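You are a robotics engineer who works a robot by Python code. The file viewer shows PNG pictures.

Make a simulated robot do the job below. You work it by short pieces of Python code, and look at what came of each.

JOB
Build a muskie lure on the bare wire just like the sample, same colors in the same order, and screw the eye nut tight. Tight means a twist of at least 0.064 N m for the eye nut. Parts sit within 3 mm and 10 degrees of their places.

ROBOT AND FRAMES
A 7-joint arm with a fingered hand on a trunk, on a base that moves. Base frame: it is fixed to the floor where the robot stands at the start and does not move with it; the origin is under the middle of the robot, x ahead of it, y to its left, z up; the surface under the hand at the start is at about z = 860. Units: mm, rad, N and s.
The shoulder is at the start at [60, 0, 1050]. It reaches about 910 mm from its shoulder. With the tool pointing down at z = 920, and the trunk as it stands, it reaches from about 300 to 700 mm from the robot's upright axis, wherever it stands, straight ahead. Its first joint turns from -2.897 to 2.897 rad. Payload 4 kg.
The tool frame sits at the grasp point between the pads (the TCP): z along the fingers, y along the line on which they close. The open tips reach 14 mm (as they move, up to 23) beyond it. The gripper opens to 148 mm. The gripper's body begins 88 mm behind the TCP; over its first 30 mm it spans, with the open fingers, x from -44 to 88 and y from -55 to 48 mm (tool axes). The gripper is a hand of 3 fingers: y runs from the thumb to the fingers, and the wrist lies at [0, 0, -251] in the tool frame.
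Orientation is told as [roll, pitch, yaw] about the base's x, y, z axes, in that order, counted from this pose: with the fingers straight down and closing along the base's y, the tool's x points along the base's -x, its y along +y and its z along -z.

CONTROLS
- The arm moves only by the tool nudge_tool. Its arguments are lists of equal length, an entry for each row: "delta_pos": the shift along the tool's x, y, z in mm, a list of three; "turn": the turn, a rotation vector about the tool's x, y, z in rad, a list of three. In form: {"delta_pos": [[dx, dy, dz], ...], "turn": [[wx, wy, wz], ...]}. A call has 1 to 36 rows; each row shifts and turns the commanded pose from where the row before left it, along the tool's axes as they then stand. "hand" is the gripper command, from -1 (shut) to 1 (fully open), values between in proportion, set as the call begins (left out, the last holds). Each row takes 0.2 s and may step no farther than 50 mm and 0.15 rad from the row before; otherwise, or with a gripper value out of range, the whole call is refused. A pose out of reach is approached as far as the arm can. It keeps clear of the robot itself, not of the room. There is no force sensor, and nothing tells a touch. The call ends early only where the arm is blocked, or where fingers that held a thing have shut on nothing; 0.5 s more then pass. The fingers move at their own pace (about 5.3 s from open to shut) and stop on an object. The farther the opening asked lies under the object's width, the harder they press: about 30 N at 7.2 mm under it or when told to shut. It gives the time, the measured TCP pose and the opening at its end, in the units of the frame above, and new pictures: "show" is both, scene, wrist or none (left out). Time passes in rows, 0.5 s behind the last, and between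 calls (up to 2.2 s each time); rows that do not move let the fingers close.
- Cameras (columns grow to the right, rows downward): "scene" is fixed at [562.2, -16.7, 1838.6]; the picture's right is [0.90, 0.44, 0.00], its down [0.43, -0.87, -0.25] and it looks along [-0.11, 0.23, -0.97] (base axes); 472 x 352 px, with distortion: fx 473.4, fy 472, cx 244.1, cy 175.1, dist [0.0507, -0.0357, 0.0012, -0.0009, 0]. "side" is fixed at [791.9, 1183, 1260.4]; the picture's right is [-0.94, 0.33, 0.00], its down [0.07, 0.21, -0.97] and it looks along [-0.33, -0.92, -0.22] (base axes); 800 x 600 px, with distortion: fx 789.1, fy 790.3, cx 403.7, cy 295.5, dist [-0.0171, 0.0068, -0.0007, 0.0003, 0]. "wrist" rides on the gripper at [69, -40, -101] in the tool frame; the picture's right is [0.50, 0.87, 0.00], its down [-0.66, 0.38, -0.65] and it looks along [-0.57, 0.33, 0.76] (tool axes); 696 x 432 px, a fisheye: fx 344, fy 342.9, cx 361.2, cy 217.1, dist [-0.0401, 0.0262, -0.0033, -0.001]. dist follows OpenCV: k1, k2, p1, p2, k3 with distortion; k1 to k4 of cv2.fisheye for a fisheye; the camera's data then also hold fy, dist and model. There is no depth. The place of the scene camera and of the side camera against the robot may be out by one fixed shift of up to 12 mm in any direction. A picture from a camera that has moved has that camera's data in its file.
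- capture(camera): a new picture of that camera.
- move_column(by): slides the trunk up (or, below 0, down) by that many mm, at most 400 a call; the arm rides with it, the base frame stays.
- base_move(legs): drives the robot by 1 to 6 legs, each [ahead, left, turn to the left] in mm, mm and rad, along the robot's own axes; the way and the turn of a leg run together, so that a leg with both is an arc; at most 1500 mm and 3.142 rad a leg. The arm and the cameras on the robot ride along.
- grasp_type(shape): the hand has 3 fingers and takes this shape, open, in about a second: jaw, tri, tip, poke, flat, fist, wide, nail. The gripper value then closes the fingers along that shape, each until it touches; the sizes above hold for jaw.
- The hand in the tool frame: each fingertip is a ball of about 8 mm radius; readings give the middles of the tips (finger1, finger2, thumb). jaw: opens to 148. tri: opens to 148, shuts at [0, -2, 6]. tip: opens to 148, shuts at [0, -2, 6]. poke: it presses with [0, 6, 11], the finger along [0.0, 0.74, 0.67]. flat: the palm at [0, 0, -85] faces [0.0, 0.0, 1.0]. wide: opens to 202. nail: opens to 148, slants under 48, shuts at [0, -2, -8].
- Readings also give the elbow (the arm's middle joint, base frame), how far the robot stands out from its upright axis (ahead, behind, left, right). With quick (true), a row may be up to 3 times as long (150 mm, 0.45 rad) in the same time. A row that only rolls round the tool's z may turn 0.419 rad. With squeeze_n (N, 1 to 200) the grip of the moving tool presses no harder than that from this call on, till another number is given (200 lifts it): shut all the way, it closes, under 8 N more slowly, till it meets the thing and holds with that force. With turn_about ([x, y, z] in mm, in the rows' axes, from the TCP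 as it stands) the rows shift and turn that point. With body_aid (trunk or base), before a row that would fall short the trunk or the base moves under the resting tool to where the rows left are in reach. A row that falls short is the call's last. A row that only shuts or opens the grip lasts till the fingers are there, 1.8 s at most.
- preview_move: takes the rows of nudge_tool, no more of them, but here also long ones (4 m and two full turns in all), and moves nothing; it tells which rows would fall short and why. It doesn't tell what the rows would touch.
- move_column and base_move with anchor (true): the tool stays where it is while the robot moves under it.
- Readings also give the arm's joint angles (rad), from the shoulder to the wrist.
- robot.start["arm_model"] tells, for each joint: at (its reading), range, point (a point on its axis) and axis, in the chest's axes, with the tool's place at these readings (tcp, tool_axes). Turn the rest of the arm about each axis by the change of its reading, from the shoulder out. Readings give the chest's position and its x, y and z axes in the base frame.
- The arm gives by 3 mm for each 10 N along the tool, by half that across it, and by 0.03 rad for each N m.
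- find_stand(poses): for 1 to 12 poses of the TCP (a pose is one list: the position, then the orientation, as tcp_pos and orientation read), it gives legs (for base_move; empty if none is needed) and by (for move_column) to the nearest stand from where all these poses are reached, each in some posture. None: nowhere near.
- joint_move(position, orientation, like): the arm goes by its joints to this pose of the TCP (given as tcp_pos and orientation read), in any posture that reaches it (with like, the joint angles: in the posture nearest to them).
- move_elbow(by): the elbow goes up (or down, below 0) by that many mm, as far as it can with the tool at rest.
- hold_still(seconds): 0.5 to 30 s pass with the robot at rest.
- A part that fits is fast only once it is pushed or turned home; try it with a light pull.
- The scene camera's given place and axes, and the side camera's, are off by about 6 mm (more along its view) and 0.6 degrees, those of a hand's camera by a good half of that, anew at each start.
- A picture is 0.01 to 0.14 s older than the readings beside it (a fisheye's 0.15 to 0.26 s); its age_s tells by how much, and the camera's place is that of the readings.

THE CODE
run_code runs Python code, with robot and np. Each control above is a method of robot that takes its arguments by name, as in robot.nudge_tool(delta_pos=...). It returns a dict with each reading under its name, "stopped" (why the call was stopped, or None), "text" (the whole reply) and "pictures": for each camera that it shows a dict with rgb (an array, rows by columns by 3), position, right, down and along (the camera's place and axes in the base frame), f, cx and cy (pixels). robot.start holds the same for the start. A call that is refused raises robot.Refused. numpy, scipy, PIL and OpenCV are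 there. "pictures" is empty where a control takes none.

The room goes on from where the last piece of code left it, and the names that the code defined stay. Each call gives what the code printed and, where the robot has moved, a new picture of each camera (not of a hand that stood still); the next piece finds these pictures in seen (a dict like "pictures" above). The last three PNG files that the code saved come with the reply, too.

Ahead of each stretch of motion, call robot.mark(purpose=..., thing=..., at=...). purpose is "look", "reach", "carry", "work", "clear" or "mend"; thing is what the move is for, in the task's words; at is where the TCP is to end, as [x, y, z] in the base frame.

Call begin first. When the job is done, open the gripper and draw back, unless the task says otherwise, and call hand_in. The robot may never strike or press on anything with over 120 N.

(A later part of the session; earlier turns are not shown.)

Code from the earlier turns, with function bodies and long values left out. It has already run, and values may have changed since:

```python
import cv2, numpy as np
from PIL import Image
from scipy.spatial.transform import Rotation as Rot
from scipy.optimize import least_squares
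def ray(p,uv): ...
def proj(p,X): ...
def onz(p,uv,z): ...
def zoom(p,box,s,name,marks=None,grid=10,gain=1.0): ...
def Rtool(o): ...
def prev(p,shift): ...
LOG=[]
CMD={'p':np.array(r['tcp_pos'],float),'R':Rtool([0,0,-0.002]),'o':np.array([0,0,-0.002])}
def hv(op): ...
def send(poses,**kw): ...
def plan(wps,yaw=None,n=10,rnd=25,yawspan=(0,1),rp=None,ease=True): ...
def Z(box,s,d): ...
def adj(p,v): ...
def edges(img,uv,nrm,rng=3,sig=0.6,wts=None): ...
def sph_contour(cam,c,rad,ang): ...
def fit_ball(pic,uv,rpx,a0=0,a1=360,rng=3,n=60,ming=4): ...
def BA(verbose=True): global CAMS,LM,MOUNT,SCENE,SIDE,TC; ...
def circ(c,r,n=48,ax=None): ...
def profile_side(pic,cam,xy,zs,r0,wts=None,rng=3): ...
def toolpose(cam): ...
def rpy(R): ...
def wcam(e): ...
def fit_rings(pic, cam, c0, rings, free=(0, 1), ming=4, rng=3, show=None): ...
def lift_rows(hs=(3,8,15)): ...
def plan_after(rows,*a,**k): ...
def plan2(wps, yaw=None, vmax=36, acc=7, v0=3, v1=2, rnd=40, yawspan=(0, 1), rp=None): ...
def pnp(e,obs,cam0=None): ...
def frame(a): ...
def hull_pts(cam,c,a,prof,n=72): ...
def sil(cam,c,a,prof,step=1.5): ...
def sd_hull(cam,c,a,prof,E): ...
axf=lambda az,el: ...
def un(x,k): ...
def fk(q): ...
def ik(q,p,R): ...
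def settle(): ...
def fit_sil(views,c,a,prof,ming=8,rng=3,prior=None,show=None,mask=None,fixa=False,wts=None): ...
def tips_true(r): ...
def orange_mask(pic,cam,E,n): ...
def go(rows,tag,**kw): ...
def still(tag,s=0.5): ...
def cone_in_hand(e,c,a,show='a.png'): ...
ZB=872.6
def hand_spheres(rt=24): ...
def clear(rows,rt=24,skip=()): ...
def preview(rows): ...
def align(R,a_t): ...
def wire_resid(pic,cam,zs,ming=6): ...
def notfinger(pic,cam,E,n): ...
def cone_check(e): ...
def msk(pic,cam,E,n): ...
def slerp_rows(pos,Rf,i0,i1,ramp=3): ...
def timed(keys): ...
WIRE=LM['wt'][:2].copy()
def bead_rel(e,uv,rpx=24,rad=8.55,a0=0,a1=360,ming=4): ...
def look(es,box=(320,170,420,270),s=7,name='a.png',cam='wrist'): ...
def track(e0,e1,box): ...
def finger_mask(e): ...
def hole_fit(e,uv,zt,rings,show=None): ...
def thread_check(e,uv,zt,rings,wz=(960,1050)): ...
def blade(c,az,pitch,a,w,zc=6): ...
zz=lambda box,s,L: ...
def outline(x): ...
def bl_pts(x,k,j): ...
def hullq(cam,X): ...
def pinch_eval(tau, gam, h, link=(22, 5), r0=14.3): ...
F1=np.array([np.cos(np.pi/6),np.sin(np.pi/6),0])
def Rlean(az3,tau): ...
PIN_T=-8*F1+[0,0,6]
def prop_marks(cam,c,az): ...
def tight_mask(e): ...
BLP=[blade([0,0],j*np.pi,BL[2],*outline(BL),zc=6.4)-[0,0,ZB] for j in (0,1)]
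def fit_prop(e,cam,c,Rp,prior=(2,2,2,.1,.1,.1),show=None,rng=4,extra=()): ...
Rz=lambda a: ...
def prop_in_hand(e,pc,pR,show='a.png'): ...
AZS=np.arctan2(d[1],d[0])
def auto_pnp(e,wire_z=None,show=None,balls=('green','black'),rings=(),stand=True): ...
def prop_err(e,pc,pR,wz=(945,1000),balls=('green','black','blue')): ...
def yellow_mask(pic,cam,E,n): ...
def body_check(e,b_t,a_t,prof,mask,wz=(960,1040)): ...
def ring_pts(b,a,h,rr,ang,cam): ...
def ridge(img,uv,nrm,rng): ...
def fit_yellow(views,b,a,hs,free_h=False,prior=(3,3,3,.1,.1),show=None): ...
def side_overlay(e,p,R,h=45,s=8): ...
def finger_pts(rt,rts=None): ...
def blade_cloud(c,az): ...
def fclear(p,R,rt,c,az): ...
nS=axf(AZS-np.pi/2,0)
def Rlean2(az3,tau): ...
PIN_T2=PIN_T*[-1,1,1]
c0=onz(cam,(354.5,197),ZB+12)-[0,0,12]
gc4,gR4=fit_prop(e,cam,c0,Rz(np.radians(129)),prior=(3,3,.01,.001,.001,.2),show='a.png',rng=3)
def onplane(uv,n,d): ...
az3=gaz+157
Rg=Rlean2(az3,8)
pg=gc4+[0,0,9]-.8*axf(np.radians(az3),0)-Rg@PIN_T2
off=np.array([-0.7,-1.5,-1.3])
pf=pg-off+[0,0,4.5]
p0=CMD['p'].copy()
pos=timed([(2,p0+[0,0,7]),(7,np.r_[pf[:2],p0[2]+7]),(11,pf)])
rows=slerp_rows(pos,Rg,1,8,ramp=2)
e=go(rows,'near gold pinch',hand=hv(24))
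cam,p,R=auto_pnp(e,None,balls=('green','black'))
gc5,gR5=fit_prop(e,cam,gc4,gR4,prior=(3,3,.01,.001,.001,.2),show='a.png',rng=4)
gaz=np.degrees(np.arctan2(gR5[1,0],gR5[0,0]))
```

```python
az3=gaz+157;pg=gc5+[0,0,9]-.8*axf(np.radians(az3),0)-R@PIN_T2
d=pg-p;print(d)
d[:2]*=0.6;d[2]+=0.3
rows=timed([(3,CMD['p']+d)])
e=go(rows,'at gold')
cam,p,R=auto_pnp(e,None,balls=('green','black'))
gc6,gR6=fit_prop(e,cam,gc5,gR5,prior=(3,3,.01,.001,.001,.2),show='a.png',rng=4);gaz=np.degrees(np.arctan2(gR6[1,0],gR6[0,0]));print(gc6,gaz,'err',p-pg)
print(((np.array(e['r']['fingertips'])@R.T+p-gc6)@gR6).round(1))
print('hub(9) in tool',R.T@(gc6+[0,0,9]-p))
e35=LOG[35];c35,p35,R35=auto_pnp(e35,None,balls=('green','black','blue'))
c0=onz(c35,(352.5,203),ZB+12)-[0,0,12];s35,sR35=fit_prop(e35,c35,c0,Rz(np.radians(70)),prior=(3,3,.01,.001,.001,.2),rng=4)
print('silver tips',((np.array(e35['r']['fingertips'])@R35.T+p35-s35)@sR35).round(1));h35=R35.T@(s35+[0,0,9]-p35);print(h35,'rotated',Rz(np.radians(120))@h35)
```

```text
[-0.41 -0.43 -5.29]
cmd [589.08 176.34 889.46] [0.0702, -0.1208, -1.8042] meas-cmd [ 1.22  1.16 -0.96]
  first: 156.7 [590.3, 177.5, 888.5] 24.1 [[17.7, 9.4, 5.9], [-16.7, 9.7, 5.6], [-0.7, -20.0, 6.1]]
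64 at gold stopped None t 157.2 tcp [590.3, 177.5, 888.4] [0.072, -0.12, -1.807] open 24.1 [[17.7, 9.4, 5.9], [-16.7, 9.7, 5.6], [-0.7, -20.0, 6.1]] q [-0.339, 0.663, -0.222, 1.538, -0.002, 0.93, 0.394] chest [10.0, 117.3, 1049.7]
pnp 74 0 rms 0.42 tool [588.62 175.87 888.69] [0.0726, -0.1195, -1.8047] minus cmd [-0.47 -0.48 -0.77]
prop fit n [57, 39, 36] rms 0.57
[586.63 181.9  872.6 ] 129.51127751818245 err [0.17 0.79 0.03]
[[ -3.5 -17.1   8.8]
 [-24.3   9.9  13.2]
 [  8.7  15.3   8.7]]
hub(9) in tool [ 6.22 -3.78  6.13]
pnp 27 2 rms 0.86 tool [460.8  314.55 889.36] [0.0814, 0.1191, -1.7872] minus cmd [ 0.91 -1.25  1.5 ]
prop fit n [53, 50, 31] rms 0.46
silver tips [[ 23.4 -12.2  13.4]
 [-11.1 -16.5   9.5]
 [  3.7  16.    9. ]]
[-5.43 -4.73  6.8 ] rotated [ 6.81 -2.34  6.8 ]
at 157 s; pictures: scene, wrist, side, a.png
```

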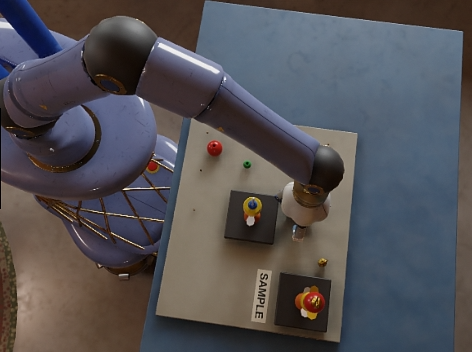

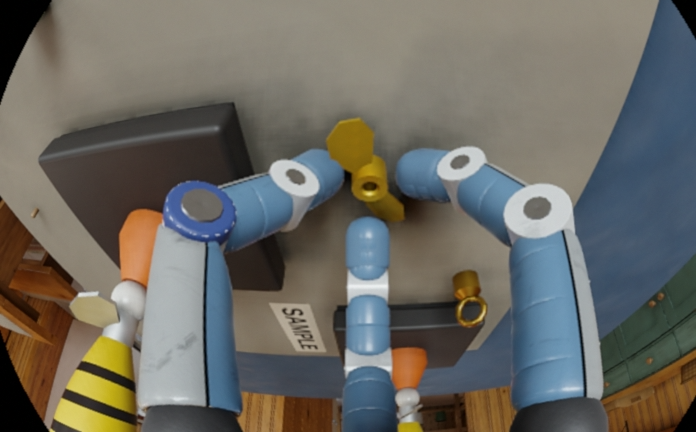

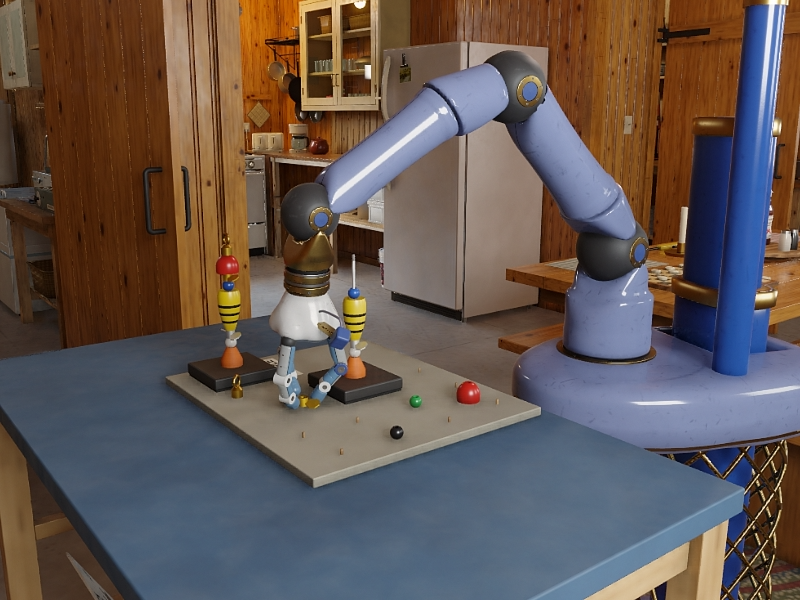

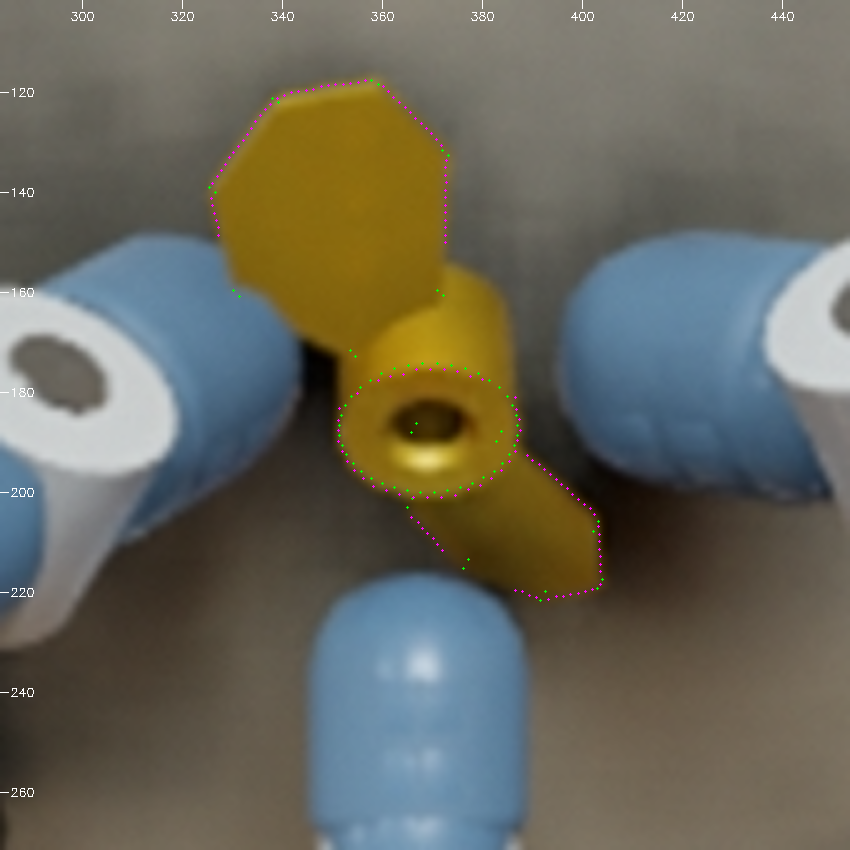

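```python
pc=R.T@(gc6-p);pR=R.T@gR6
e=go([(CMD['p'],CMD['o'])]*3,'grip gold',hand=-1,squeeze_n=4)
pc,pR=fit_prop(e,TC,pc,pR,show='a.png');T=np.array(e['r']['fingertips'])
print('in tool',pc,'axis world',(R@pR[:,2]).round(3).tolist(),'az',np.degrees(np.arctan2(*(R@pR[:,0])[[1,0]])).round(1),'tips in prop',np.round((T-pc)@pR,1).tolist())
```

```text
cmd [589.08 176.34 889.46] [0.0702, -0.1208, -1.8042] meas-cmd [ 1.22  1.06 -0.66]
  first: 159.1 [590.3, 177.4, 888.8] 9.1 [[13.5, 7.8, 6.2], [-5.8, 3.0, 4.9], [0.9, -13.1, 5.8]]
65 grip gold stopped None t 159.6 tcp [590.3, 177.4, 888.8] [0.072, -0.12, -1.808] open 9.0 [[12.5, 7.3, 6.2], [-5.8, 3.0, 4.9], [0.9, -13.1, 5.8]] q [-0.339, 0.663, -0.223, 1.538, -0.003, 0.93, 0.396] chest [10.0, 117.2, 1049.7]
prop fit n [52, 7, 4] rms 0.42
in tool [10.28 -6.75 11.82] axis world [0.12, -0.103, 0.987] az 130.3 tips in prop [[-8.1, -10.3, 7.9], [-14.7, 7.0, 11.7], [1.4, 11.1, 6.2]]
at 160 s; pictures: scene, wrist, side, a.png
```

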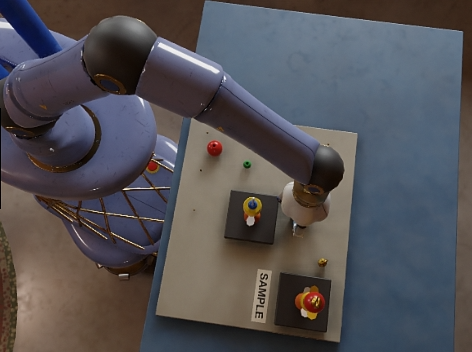

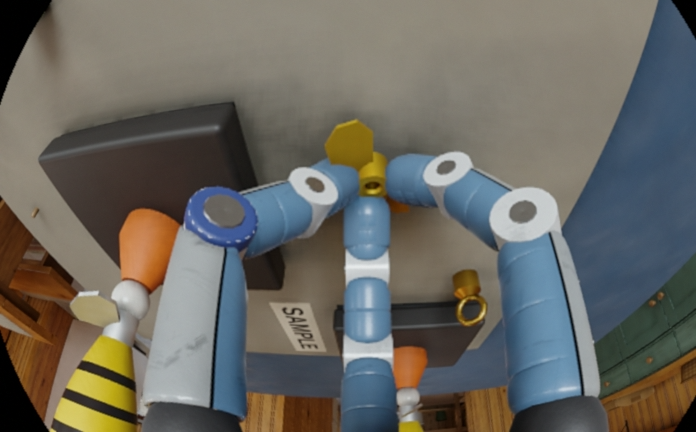

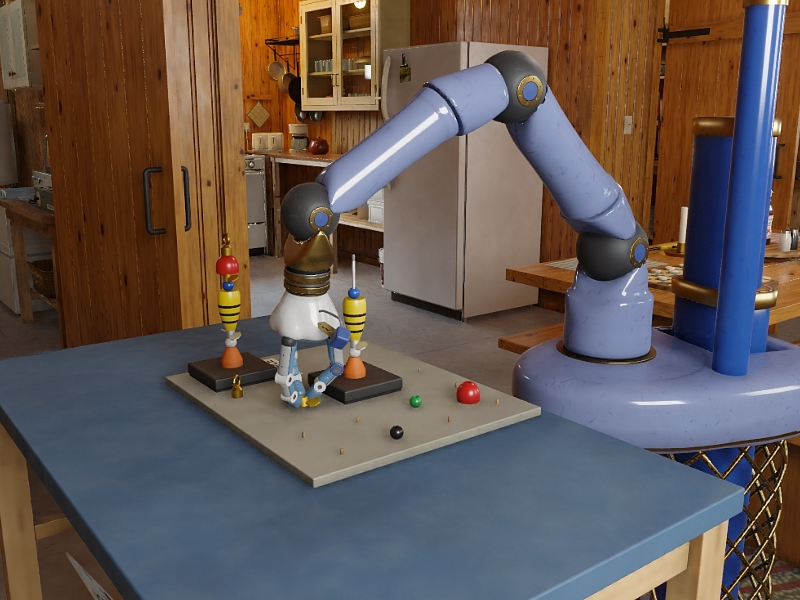

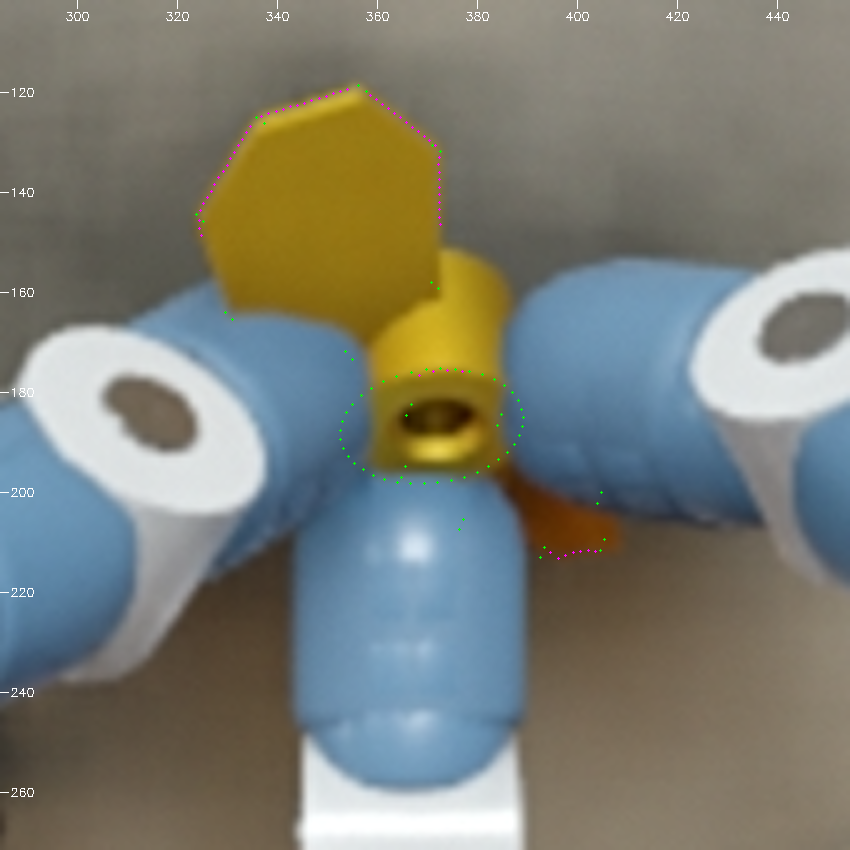

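```python
e0=e
robot.mark(purpose='carry',thing='gold prop',at=[502,132,1040])
p0=CMD['p'].copy()
e=go([(p0+[0,0,d],CMD['o']) for d in (1.5,3.8,6)],'lift gold')
print(track(e0,e,(360,174,384,198)))
e1=e;e=still('wait',1.0);print(track(e1,e,(360,174,384,198)),track(e1,e,(330,115,375,150)))
look([e0,e1,e],box=(315,105,425,235),s=5)
```

```text
cmd [589.08 176.34 895.46] [0.0702, -0.1208, -1.8042] meas-cmd [ 1.22 -0.84 -0.26]
  first: 160.5 [590.3, 175.5, 895.2] 9.3 [[12.5, 7.3, 6.2], [-6.3, 2.8, 5.1], [-0.6, -13.2, 4.5]]
66 lift gold stopped None t 161.0 tcp [590.5, 175.5, 895.1] [0.072, -0.12, -1.807] open 9.3 [[12.5, 7.3, 6.2], [-6.3, 2.8, 5.1], [-0.6, -13.2, 4.5]] q [-0.335, 0.656, -0.223, 1.532, -0.003, 0.942, 0.391] chest [10.2, 117.3, 1049.7]
([-0.875, 0.375], 0.883)
67 wait stopped None t 162.0 tcp [590.4, 175.5, 895.1] [0.072, -0.12, -1.807] open 9.3 [[12.5, 7.3, 6.2], [-6.3, 2.8, 5.1], [-0.6, -13.2, 4.5]] q [-0.335, 0.656, -0.223, 1.532, -0.003, 0.942, 0.391] chest [10.2, 117.3, 1049.7]
([0.0, 0.0], 0.999) ([0.0, 0.0], 0.997)
at 162 s; pictures: scene, wrist, side, a.png
```

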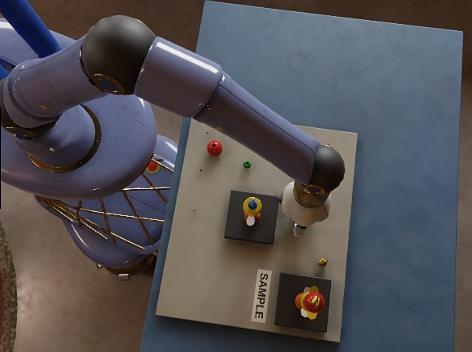

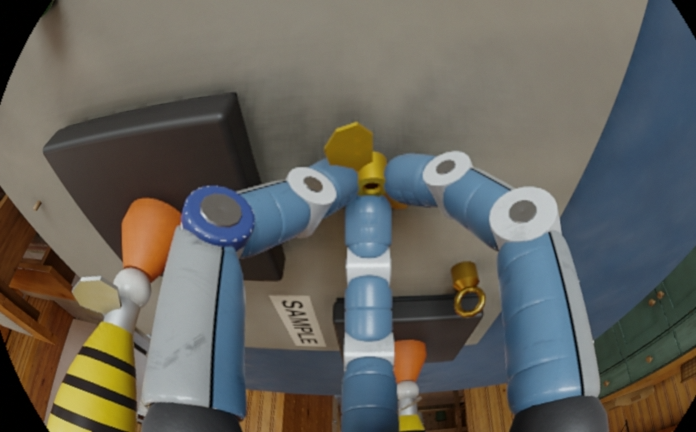

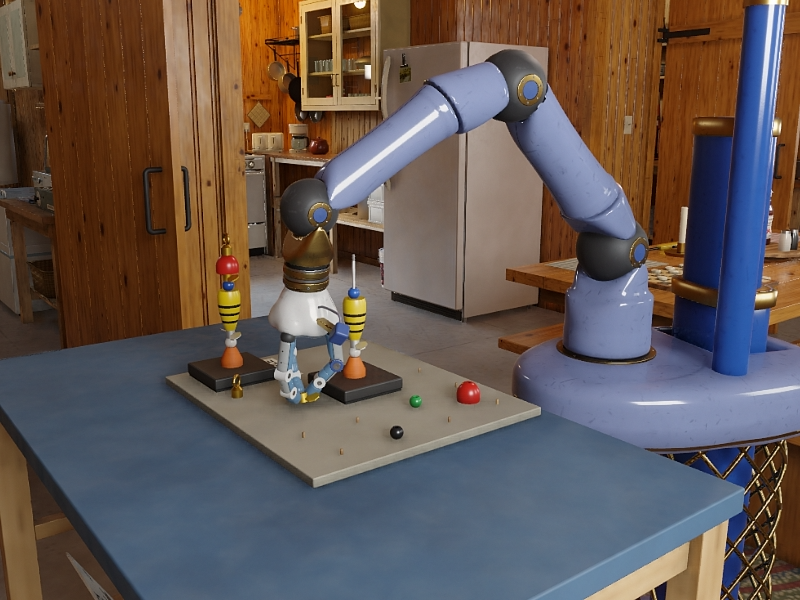

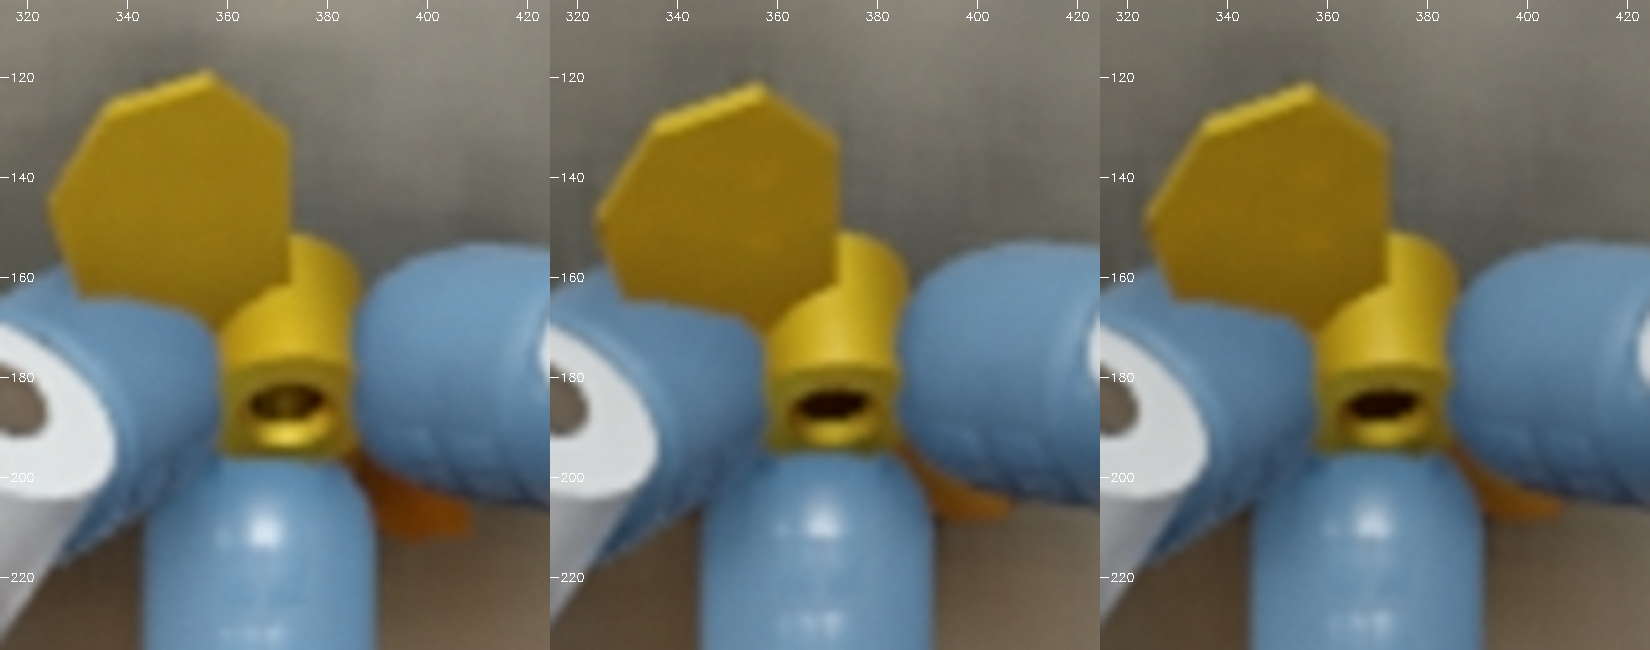

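```python
def fit_prop2(e,c,Rp,prior=(3,3,3,.2,.2,.2),show=None,rng=3,far=True):
    cam=TC;M=tight_mask(e);x=np.zeros(6);pic=e['wrist']
    def pose(x): Rr=Rot.from_rotvec(x[3:]).as_matrix()@Rp;return c+Rp@[0,0,9]+x[:3]-Rr@[0,0,9],Rr
    v=Rp.T@(cam['position']-c);az=np.arctan2(v[1],v[0]);X=[];T=[];G=[]
    def arc(z,r,a0,a1,g,st=5):
        for a in az+np.radians(np.arange(a0,a1+.1,st)):X.append([r*np.cos(a),r*np.sin(a),z]);T.append([-np.sin(a),np.cos(a),0]);G.append(g)
    def seg(A,B,t0,t1,g):
        L=np.linalg.norm(B-A)
        for t in np.linspace(t0,t1,max(2,int(L*(t1-t0)/.6))):X.append(A+(B-A)*t);T.append((B-A)/L);G.append(g)
    B=BLP[0];seg(B[1],B[2],.15,.85,0);seg(B[2],B[3],.15,.85,0);seg(B[4],B[5],.15,.85,0);seg(B[5],B[6],.15,.85,0);seg(B[6],B[7],.1,.55,0);seg(B[0],B[1],.5,.92,0)
    arc(0,6.5,-60,-8,1);arc(12,6.5,-35,35,2);arc(12,3.5,-90,90,3,10)
    if far:B=BLP[1];seg(B[2],B[3],.15,.85,4);seg(B[1],B[2],.6,.9,4)
    X=np.array(X);T=np.array(T);G=np.array(G)
    for it in range(7):
        cc,Rr=pose(x);uv=proj(cam,cc+X@Rr.T);t=proj(cam,cc+(X+.1*T)@Rr.T)-uv;n=np.c_[t[:,1],-t[:,0]];n/=np.linalg.norm(n,axis=1)[:,None]
        E,g=edges(pic['rgb'],uv,n,rng if it<3 else 1.5);k=g>4
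        q=np.clip((E+0).round().astype(int),0,[695,431]);col=pic['rgb'][q[:,1],q[:,0]].astype(int);k&=(G!=4)|(col[:,0]>col[:,2]+8)
        def f(x):
            cc,Rr=pose(x);r_=np.sum((proj(cam,cc+X[k]@Rr.T)-E[k])*n[k],1)/.6;return np.r_[np.sign(r_)*np.sqrt(np.log1p(r_**2)),x/np.array(prior)]
        s=least_squares(f,x,x_scale=[1,1,1,.05,.05,.05]);x=s.x
    cc,Rr=pose(x)
    if show:
        m=proj(cam,cc+X@Rr.T);u=np.array([366,170]);h=60;im=zoom(pic,(u[0]-h,u[1]-h,u[0]+h,u[1]+h),8,None,marks=m,grid=20)
        for q in E[k]:cv2.circle(im,tuple(np.round((q-u+h+.5)*8-.5).astype(int)),1,(255,0,255),-1)
        Image.fromarray(im).save(show)
    print('n',[int((k&(G==j)).sum()) for j in range(5)],'rms',np.std(s.fun).round(2));return cc,Rr
c64,p64,R64=auto_pnp(LOG[64],None,balls=('green','black'));pc64=R64.T@(gc6-p64);pR64=R64.T@gR6
cf,Rf_=fit_prop2(LOG[64],pc64,pR64,show='b.png');print('bias',cf+Rf_@[0,0,9]-pc64-pR64@[0,0,9],(R64@Rf_[:,2]).round(3).tolist())
pc1,pR1=fit_prop(e,TC,pc,pR);pc1,pR1=fit_prop2(e,pc1,pR1,show='a.png');T=np.array(e['r']['fingertips'])
print('hub9',pc1+pR1@[0,0,9],'axis world',(R@pR1[:,2]).round(3).tolist(),'az',np.degrees(np.arctan2(*(R@pR1[:,0])[[1,0]])).round(1),'tips in prop',np.round((T-pc1)@pR1,1).tolist())
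```

```text
pnp 74 0 rms 0.42 tool [588.62 175.87 888.69] [0.0726, -0.1195, -1.8047] minus cmd [-0.47 -0.48 -0.77]
n [44, 11, 15, 19, 12] rms 0.42
bias [ 1.45 -0.96 -3.17] [0.027, 0.003, 1.0]
prop fit n [55, 3, 5] rms 0.34
n [42, 10, 14, 17, 12] rms 0.49
hub9 [ 9.4  -5.14  1.69] axis world [0.121, -0.172, 0.978] az 131.6 tips in prop [[-9.5, -9.4, 6.8], [-15.7, 8.3, 11.6], [0.0, 13.0, 7.1]]
at 162 s; pictures: b.png, a.png
```

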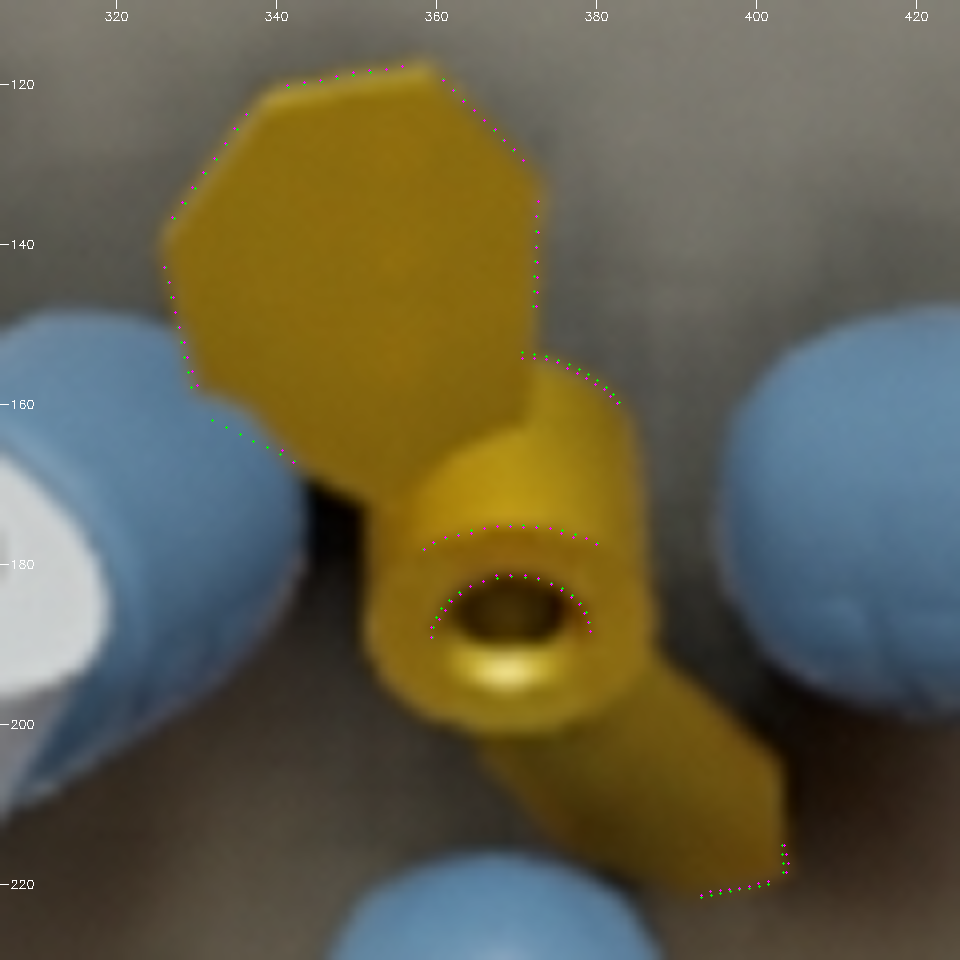

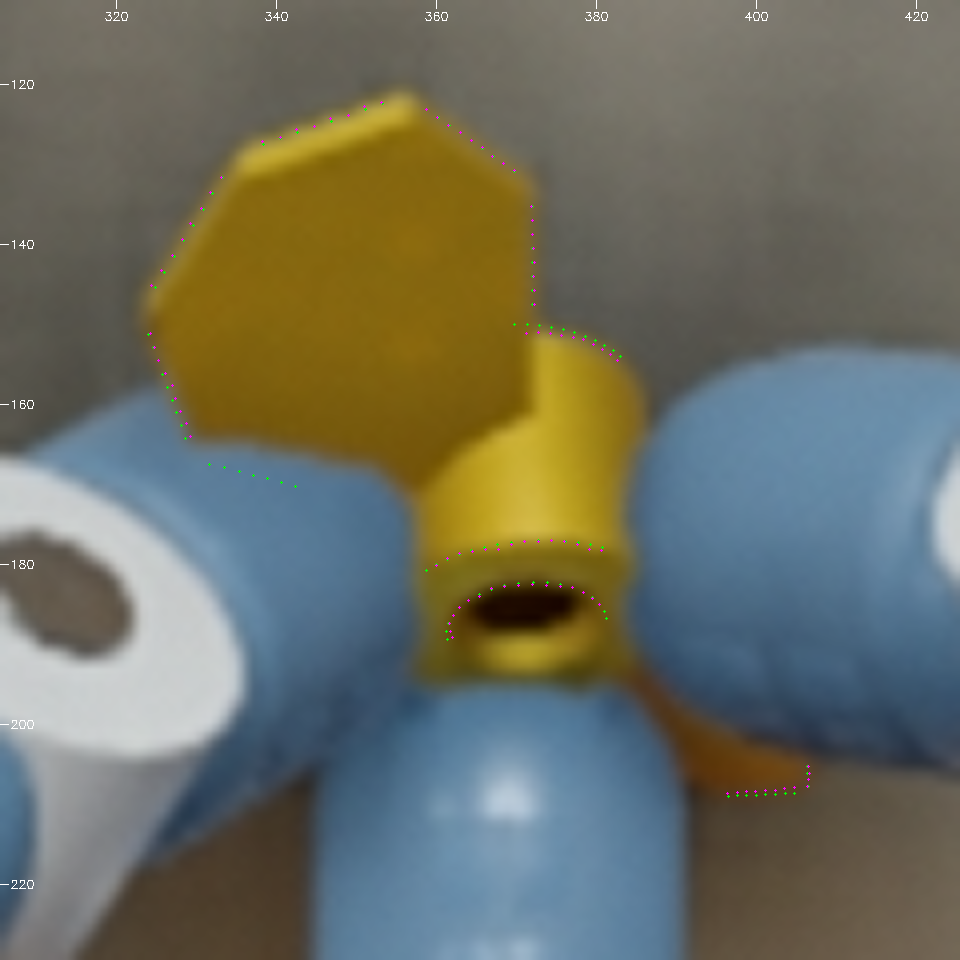

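```python
BIAS=cf+Rf_@[0,0,9]-pc64-pR64@[0,0,9];RB=Rf_@pR64.T
def gold_in_hand(e,c,Rp,show=None):
    c1,R1=fit_prop2(e,c,Rp,show=show);h=c1+R1@[0,0,9]-BIAS;R2=RB.T@R1;c2=h-R2@[0,0,9];T=np.array(e['r']['fingertips'])
    print('hub9',h,'tips in prop',np.round((T-c2)@R2,1).tolist());return c1,R1,c2,R2
pc1,pR1,pc,pR=gold_in_hand(e,pc1,pR1)
Rf=Rz(AZS)@pR.T;pf=np.r_[WIRE,1076.5]-Rf@pc-np.array([0,-0.7,-1.2]);print(pf,rpy(Rf))
pos=plan2([np.r_[CMD['p'][:2]+[3,1],960],np.r_[CMD['p'][:2]+[-8,-4],1122],np.r_[pf[:2]+[3,2],1122],pf],vmax=28,acc=5,rnd=50,v1=2)
rows=slerp_rows(pos,Rf,3,len(pos)-5);print(len(rows),preview(rows),clear(rows,13))
for r_ in rows:
    c=r_[0]+Rtool(r_[1])@pc;print(np.round(c).tolist(),round(np.linalg.norm(c[:2]-WIRE)),end='; ')
```

```text
n [42, 11, 14, 16, 12] rms 0.5
hub9 [ 7.93 -4.19  4.87] tips in prop [[-7.2, -10.2, 8.9], [-13.0, 7.6, 13.9], [2.8, 12.1, 9.7]]
[ 500.55  131.77 1094.22] [ 0.21 -0.27 -2.25]
max step 27.352945862305834 0.05168055372759737
18 every row is in reach
fingertips at the last pose, as now bent (base frame): [[515.0, 136.0, 1086.0], [500.0, 124.0, 1090.0], [491.0, 138.0, 1087.0]] {'wire': (11.2, 17), 'sample': (91.2, 2), 'sprop1': (79.4, 0), 'sprop2': (81.7, 5), 'yellow': (35.4, 0), 'red': (155.6, 0), 'green': (95.8, 0), 'black': (110.0, 0), 'pA': (171.5, 0), 'pB': (171.9, 0), 'pC': (153.5, 0), 'pD': (72.0, 0), 'pE': (75.3, 0), 'pF': (207.7, 0), 'pG': (118.9, 0), 'bluew': (43.5, 0), 'silverw': (25.9, 1), 'nut': (53.7, 0), 'board': (7.2, 0), 'stand': (10.6, 0)}
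[586.0, 186.0, 883.0] 97; [586.0, 186.0, 888.0] 97; [587.0, 186.0, 897.0] 98; [588.0, 186.0, 912.0] 98; [589.0, 186.0, 934.0] 99; [589.0, 186.0, 961.0] 99; [588.0, 185.0, 988.0] 98; [586.0, 184.0, 1015.0] 96; [585.0, 183.0, 1042.0] 94; [583.0, 181.0, 1069.0] 92; [573.0, 176.0, 1094.0] 81; [553.0, 165.0, 1105.0] 57; [529.0, 153.0, 1105.0] 31; [511.0, 143.0, 1101.0] 10; [504.0, 139.0, 1091.0] 2; [503.0, 139.0, 1084.0] 1; [502.0, 139.0, 1080.0] 1; [502.0, 139.0, 1078.0] 1;
at 162 s; pictures: scene, wrist, side
```

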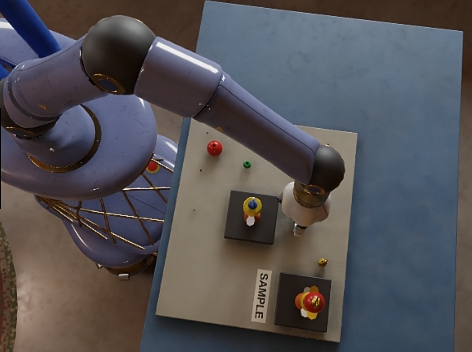

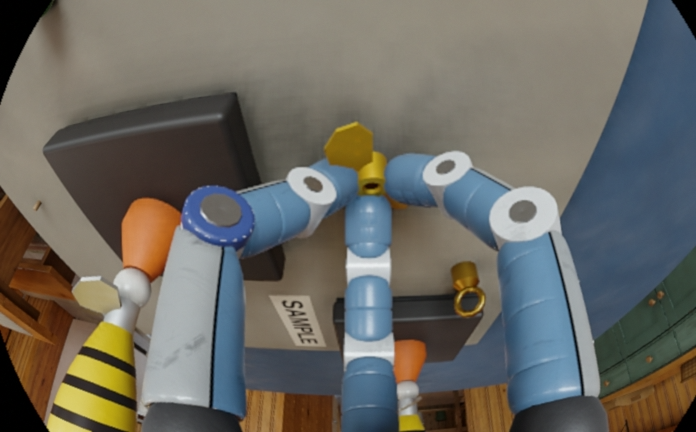

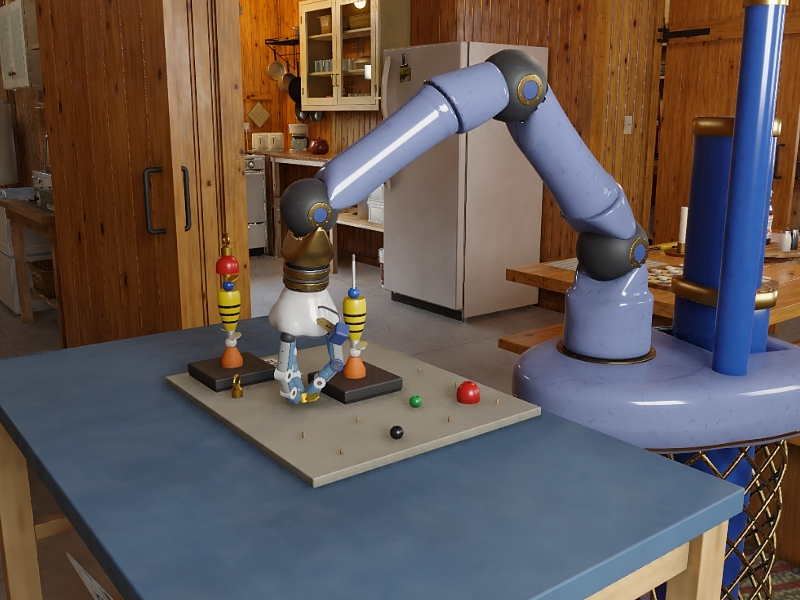

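```python
e0=e
e=go(rows,'gold over wire')
print(track(e0,e,(360,174,384,198)),track(e0,e,(330,115,375,150)))
pc1,pR1,pc,pR=gold_in_hand(e,pc1,pR1,show='a.png')
def gold_err(e,pc,pR,wz=(1026,1050)):
    cam,p,R=auto_pnp(e,wz,balls=('green','black'));b=p+R@pc
    print('base',b,'err',b[:2]-WIRE,'axis',(R@pR[:,2]).round(3).tolist(),'az',np.degrees(np.arctan2(*(R@pR[:,0])[[1,0]])).round(1))
    m=np.vstack([proj(SIDE,b+B@(R@pR).T) for B in BLP+[circ([0,0,0],6.5,20),circ([0,0,12],6.5,20)]]+[proj(SIDE,np.r_[WIRE,1067.7])[None]]);m2=proj(cam,np.array([np.r_[WIRE,z] for z in np.linspace(1022,1067.5,12)]))
    Image.fromarray(np.hstack([zoom(e['wrist'],(290,60,440,220),6,None,marks=m2,grid=20),zoom(e['side'],(329,222,377,270),20,None,marks=m)])).save('b.png');return b,cam,p,R
b,cam,p,R=gold_err(e,pc,pR)
```

```text
cmd [ 500.55  131.77 1094.22] [0.2126, -0.265, -2.2519] meas-cmd [ 1.65  0.43 -0.82]
  first: 166.0 [502.2, 132.2, 1093.4] 8.6 [[12.5, 7.3, 6.2], [-8.1, 2.6, 5.9], [0.1, -13.0, 6.3]]
68 gold over wire stopped None t 166.5 tcp [502.2, 132.2, 1093.5] [0.215, -0.267, -2.25] open 8.6 [[12.5, 7.3, 6.2], [-8.1, 2.6, 5.9], [0.1, -13.0, 6.3]] q [-0.541, 0.267, -0.389, 1.546, -0.239, 1.405, 0.857] chest [10.1, 117.3, 1049.7]
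([-0.875, 0.125], 0.879) ([2.625, -1.375], 0.304)
n [41, 9, 14, 12, 10] rms 0.5
hub9 [ 7.47 -4.01  5.52] tips in prop [[-6.2, -10.8, 9.2], [-13.8, 8.3, 14.1], [2.6, 11.3, 8.5]]
pnp 107 0 rms 0.43 tool [ 500.27  130.17 1093.28] [0.2166, -0.2683, -2.2492] minus cmd [-0.28 -1.6  -0.94]
base [ 501.72  136.18 1076.27] err [-0.33 -1.62] axis [-0.011, 0.003, 1.0] az 106.4
at 166 s; pictures: scene, wrist, side, a.png, b.png
```

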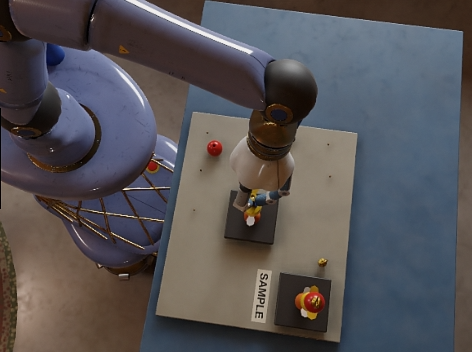

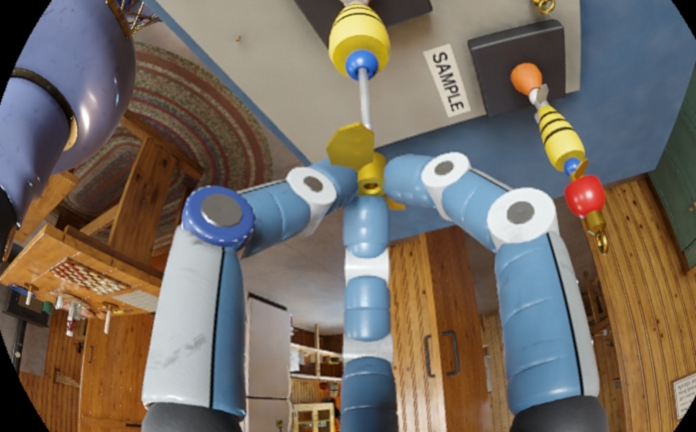

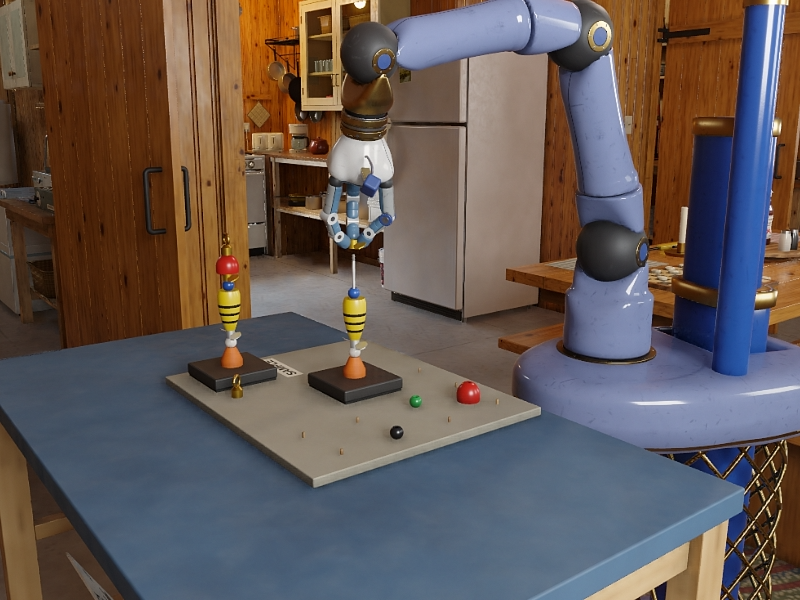

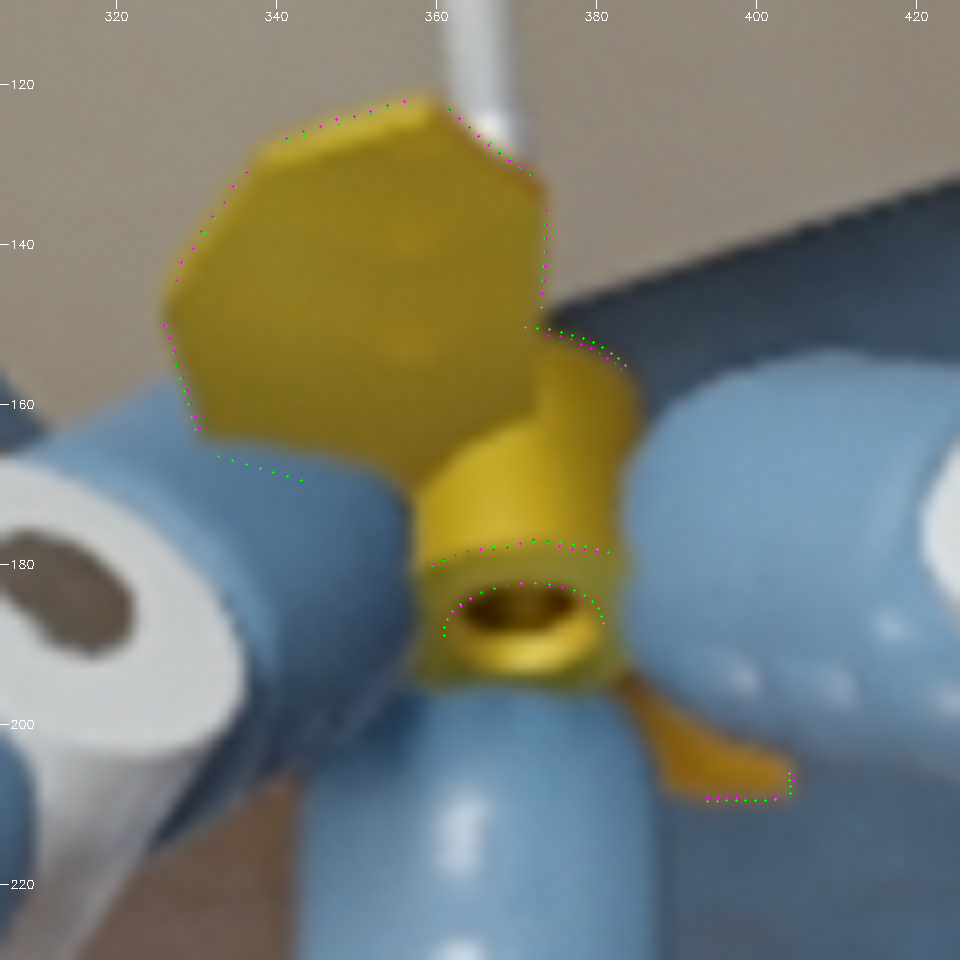

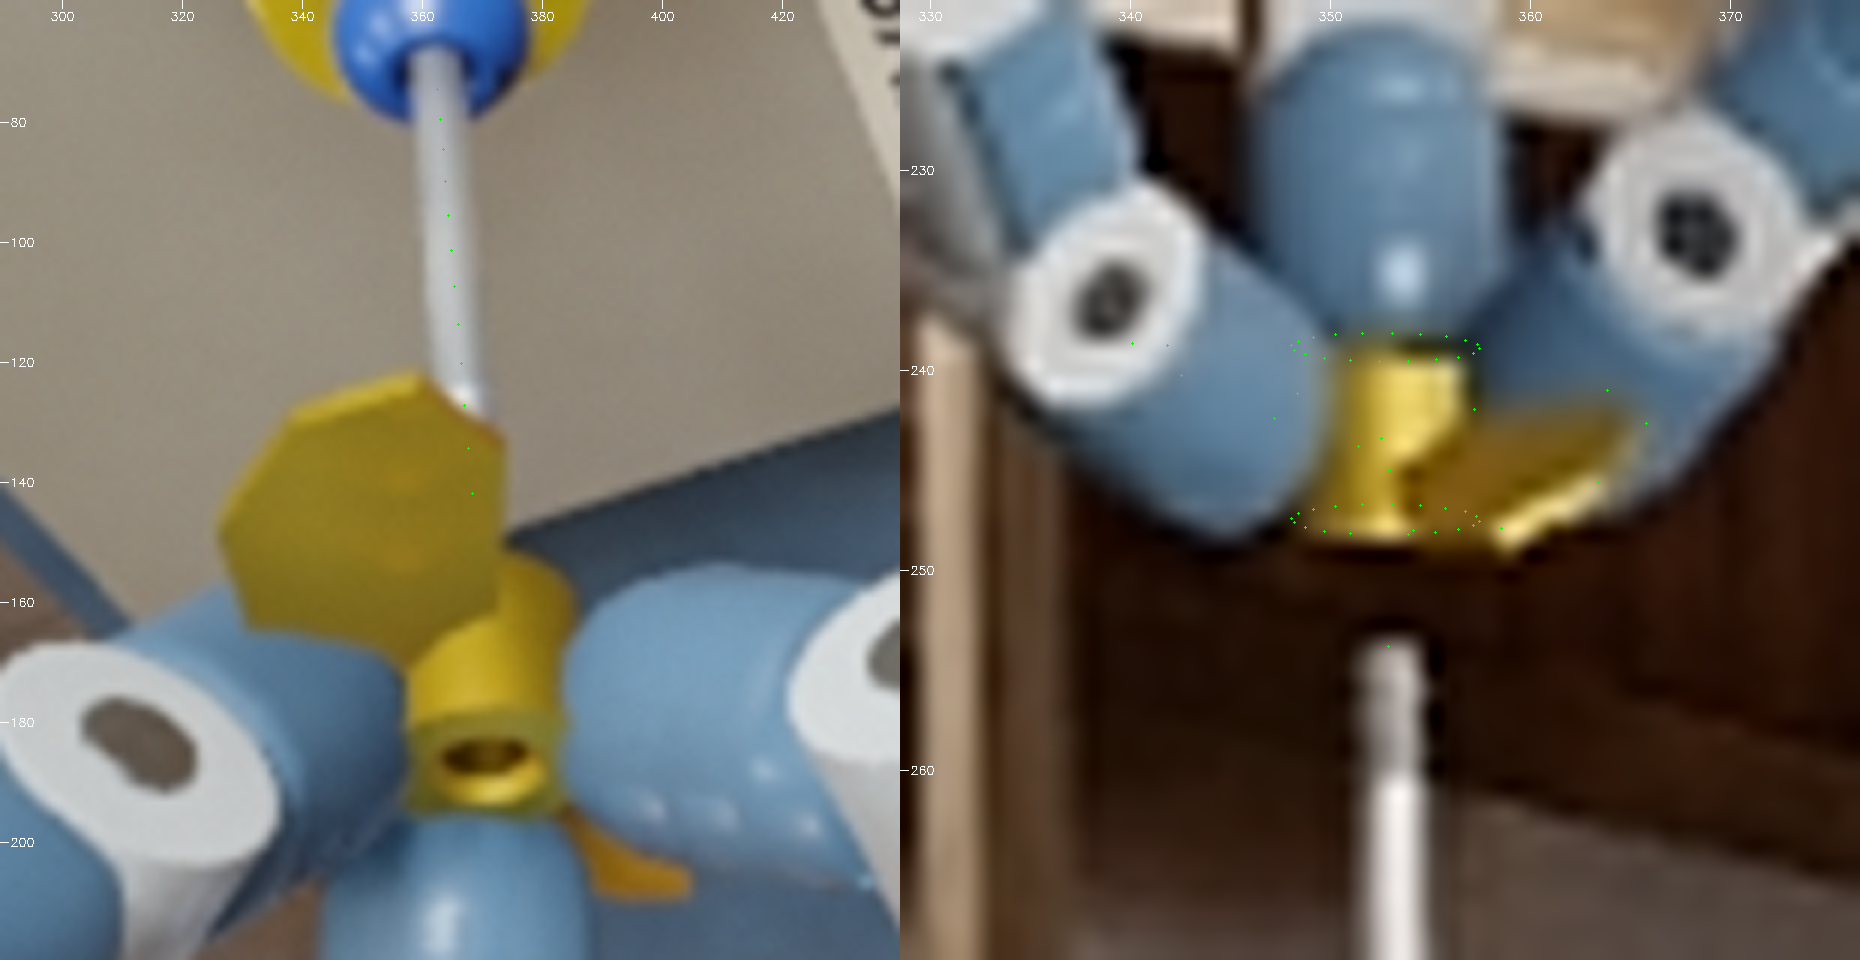

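```python
e0=e
rows=timed([(3,CMD['p']+[0.45,0.75,-6.7])])
e=go(rows,'gold at tip')
print(track(e0,e,(360,174,384,198)))
pc1_,pR1_,pc_,pR_=gold_in_hand(e,pc1,pR1)
b,cam,p,R=gold_err(e,pc,pR)
```

```text
cmd [ 501.    132.52 1087.52] [0.2126, -0.265, -2.2519] meas-cmd [1.1  2.88 0.48]
  first: 167.3 [502.1, 135.4, 1088.0] 8.6 [[12.5, 7.3, 6.2], [-8.1, 2.6, 5.9], [0.1, -13.0, 6.3]]
69 gold at tip stopped None t 167.8 tcp [502.1, 135.2, 1088.3] [0.213, -0.267, -2.248] open 8.6 [[12.5, 7.3, 6.2], [-8.1, 2.6, 5.9], [0.1, -13.0, 6.3]] q [-0.543, 0.272, -0.387, 1.56, -0.239, 1.389, 0.866] chest [10.1, 117.3, 1049.7]
([0.0, 0.0], 0.999)
n [42, 10, 14, 12, 10] rms 0.49
hub9 [ 7.56 -4.02  5.42] tips in prop [[-6.3, -10.7, 9.2], [-13.9, 8.5, 14.1], [2.6, 11.4, 8.4]]
pnp 111 0 rms 0.47 tool [ 500.61  131.92 1086.83] [0.2166, -0.2682, -2.2501] minus cmd [-0.39 -0.6  -0.69]
base [ 502.06  137.93 1069.83] err [0.01 0.13] axis [-0.011, 0.003, 1.0] az 106.4
at 168 s; pictures: scene, wrist, side, b.png
```

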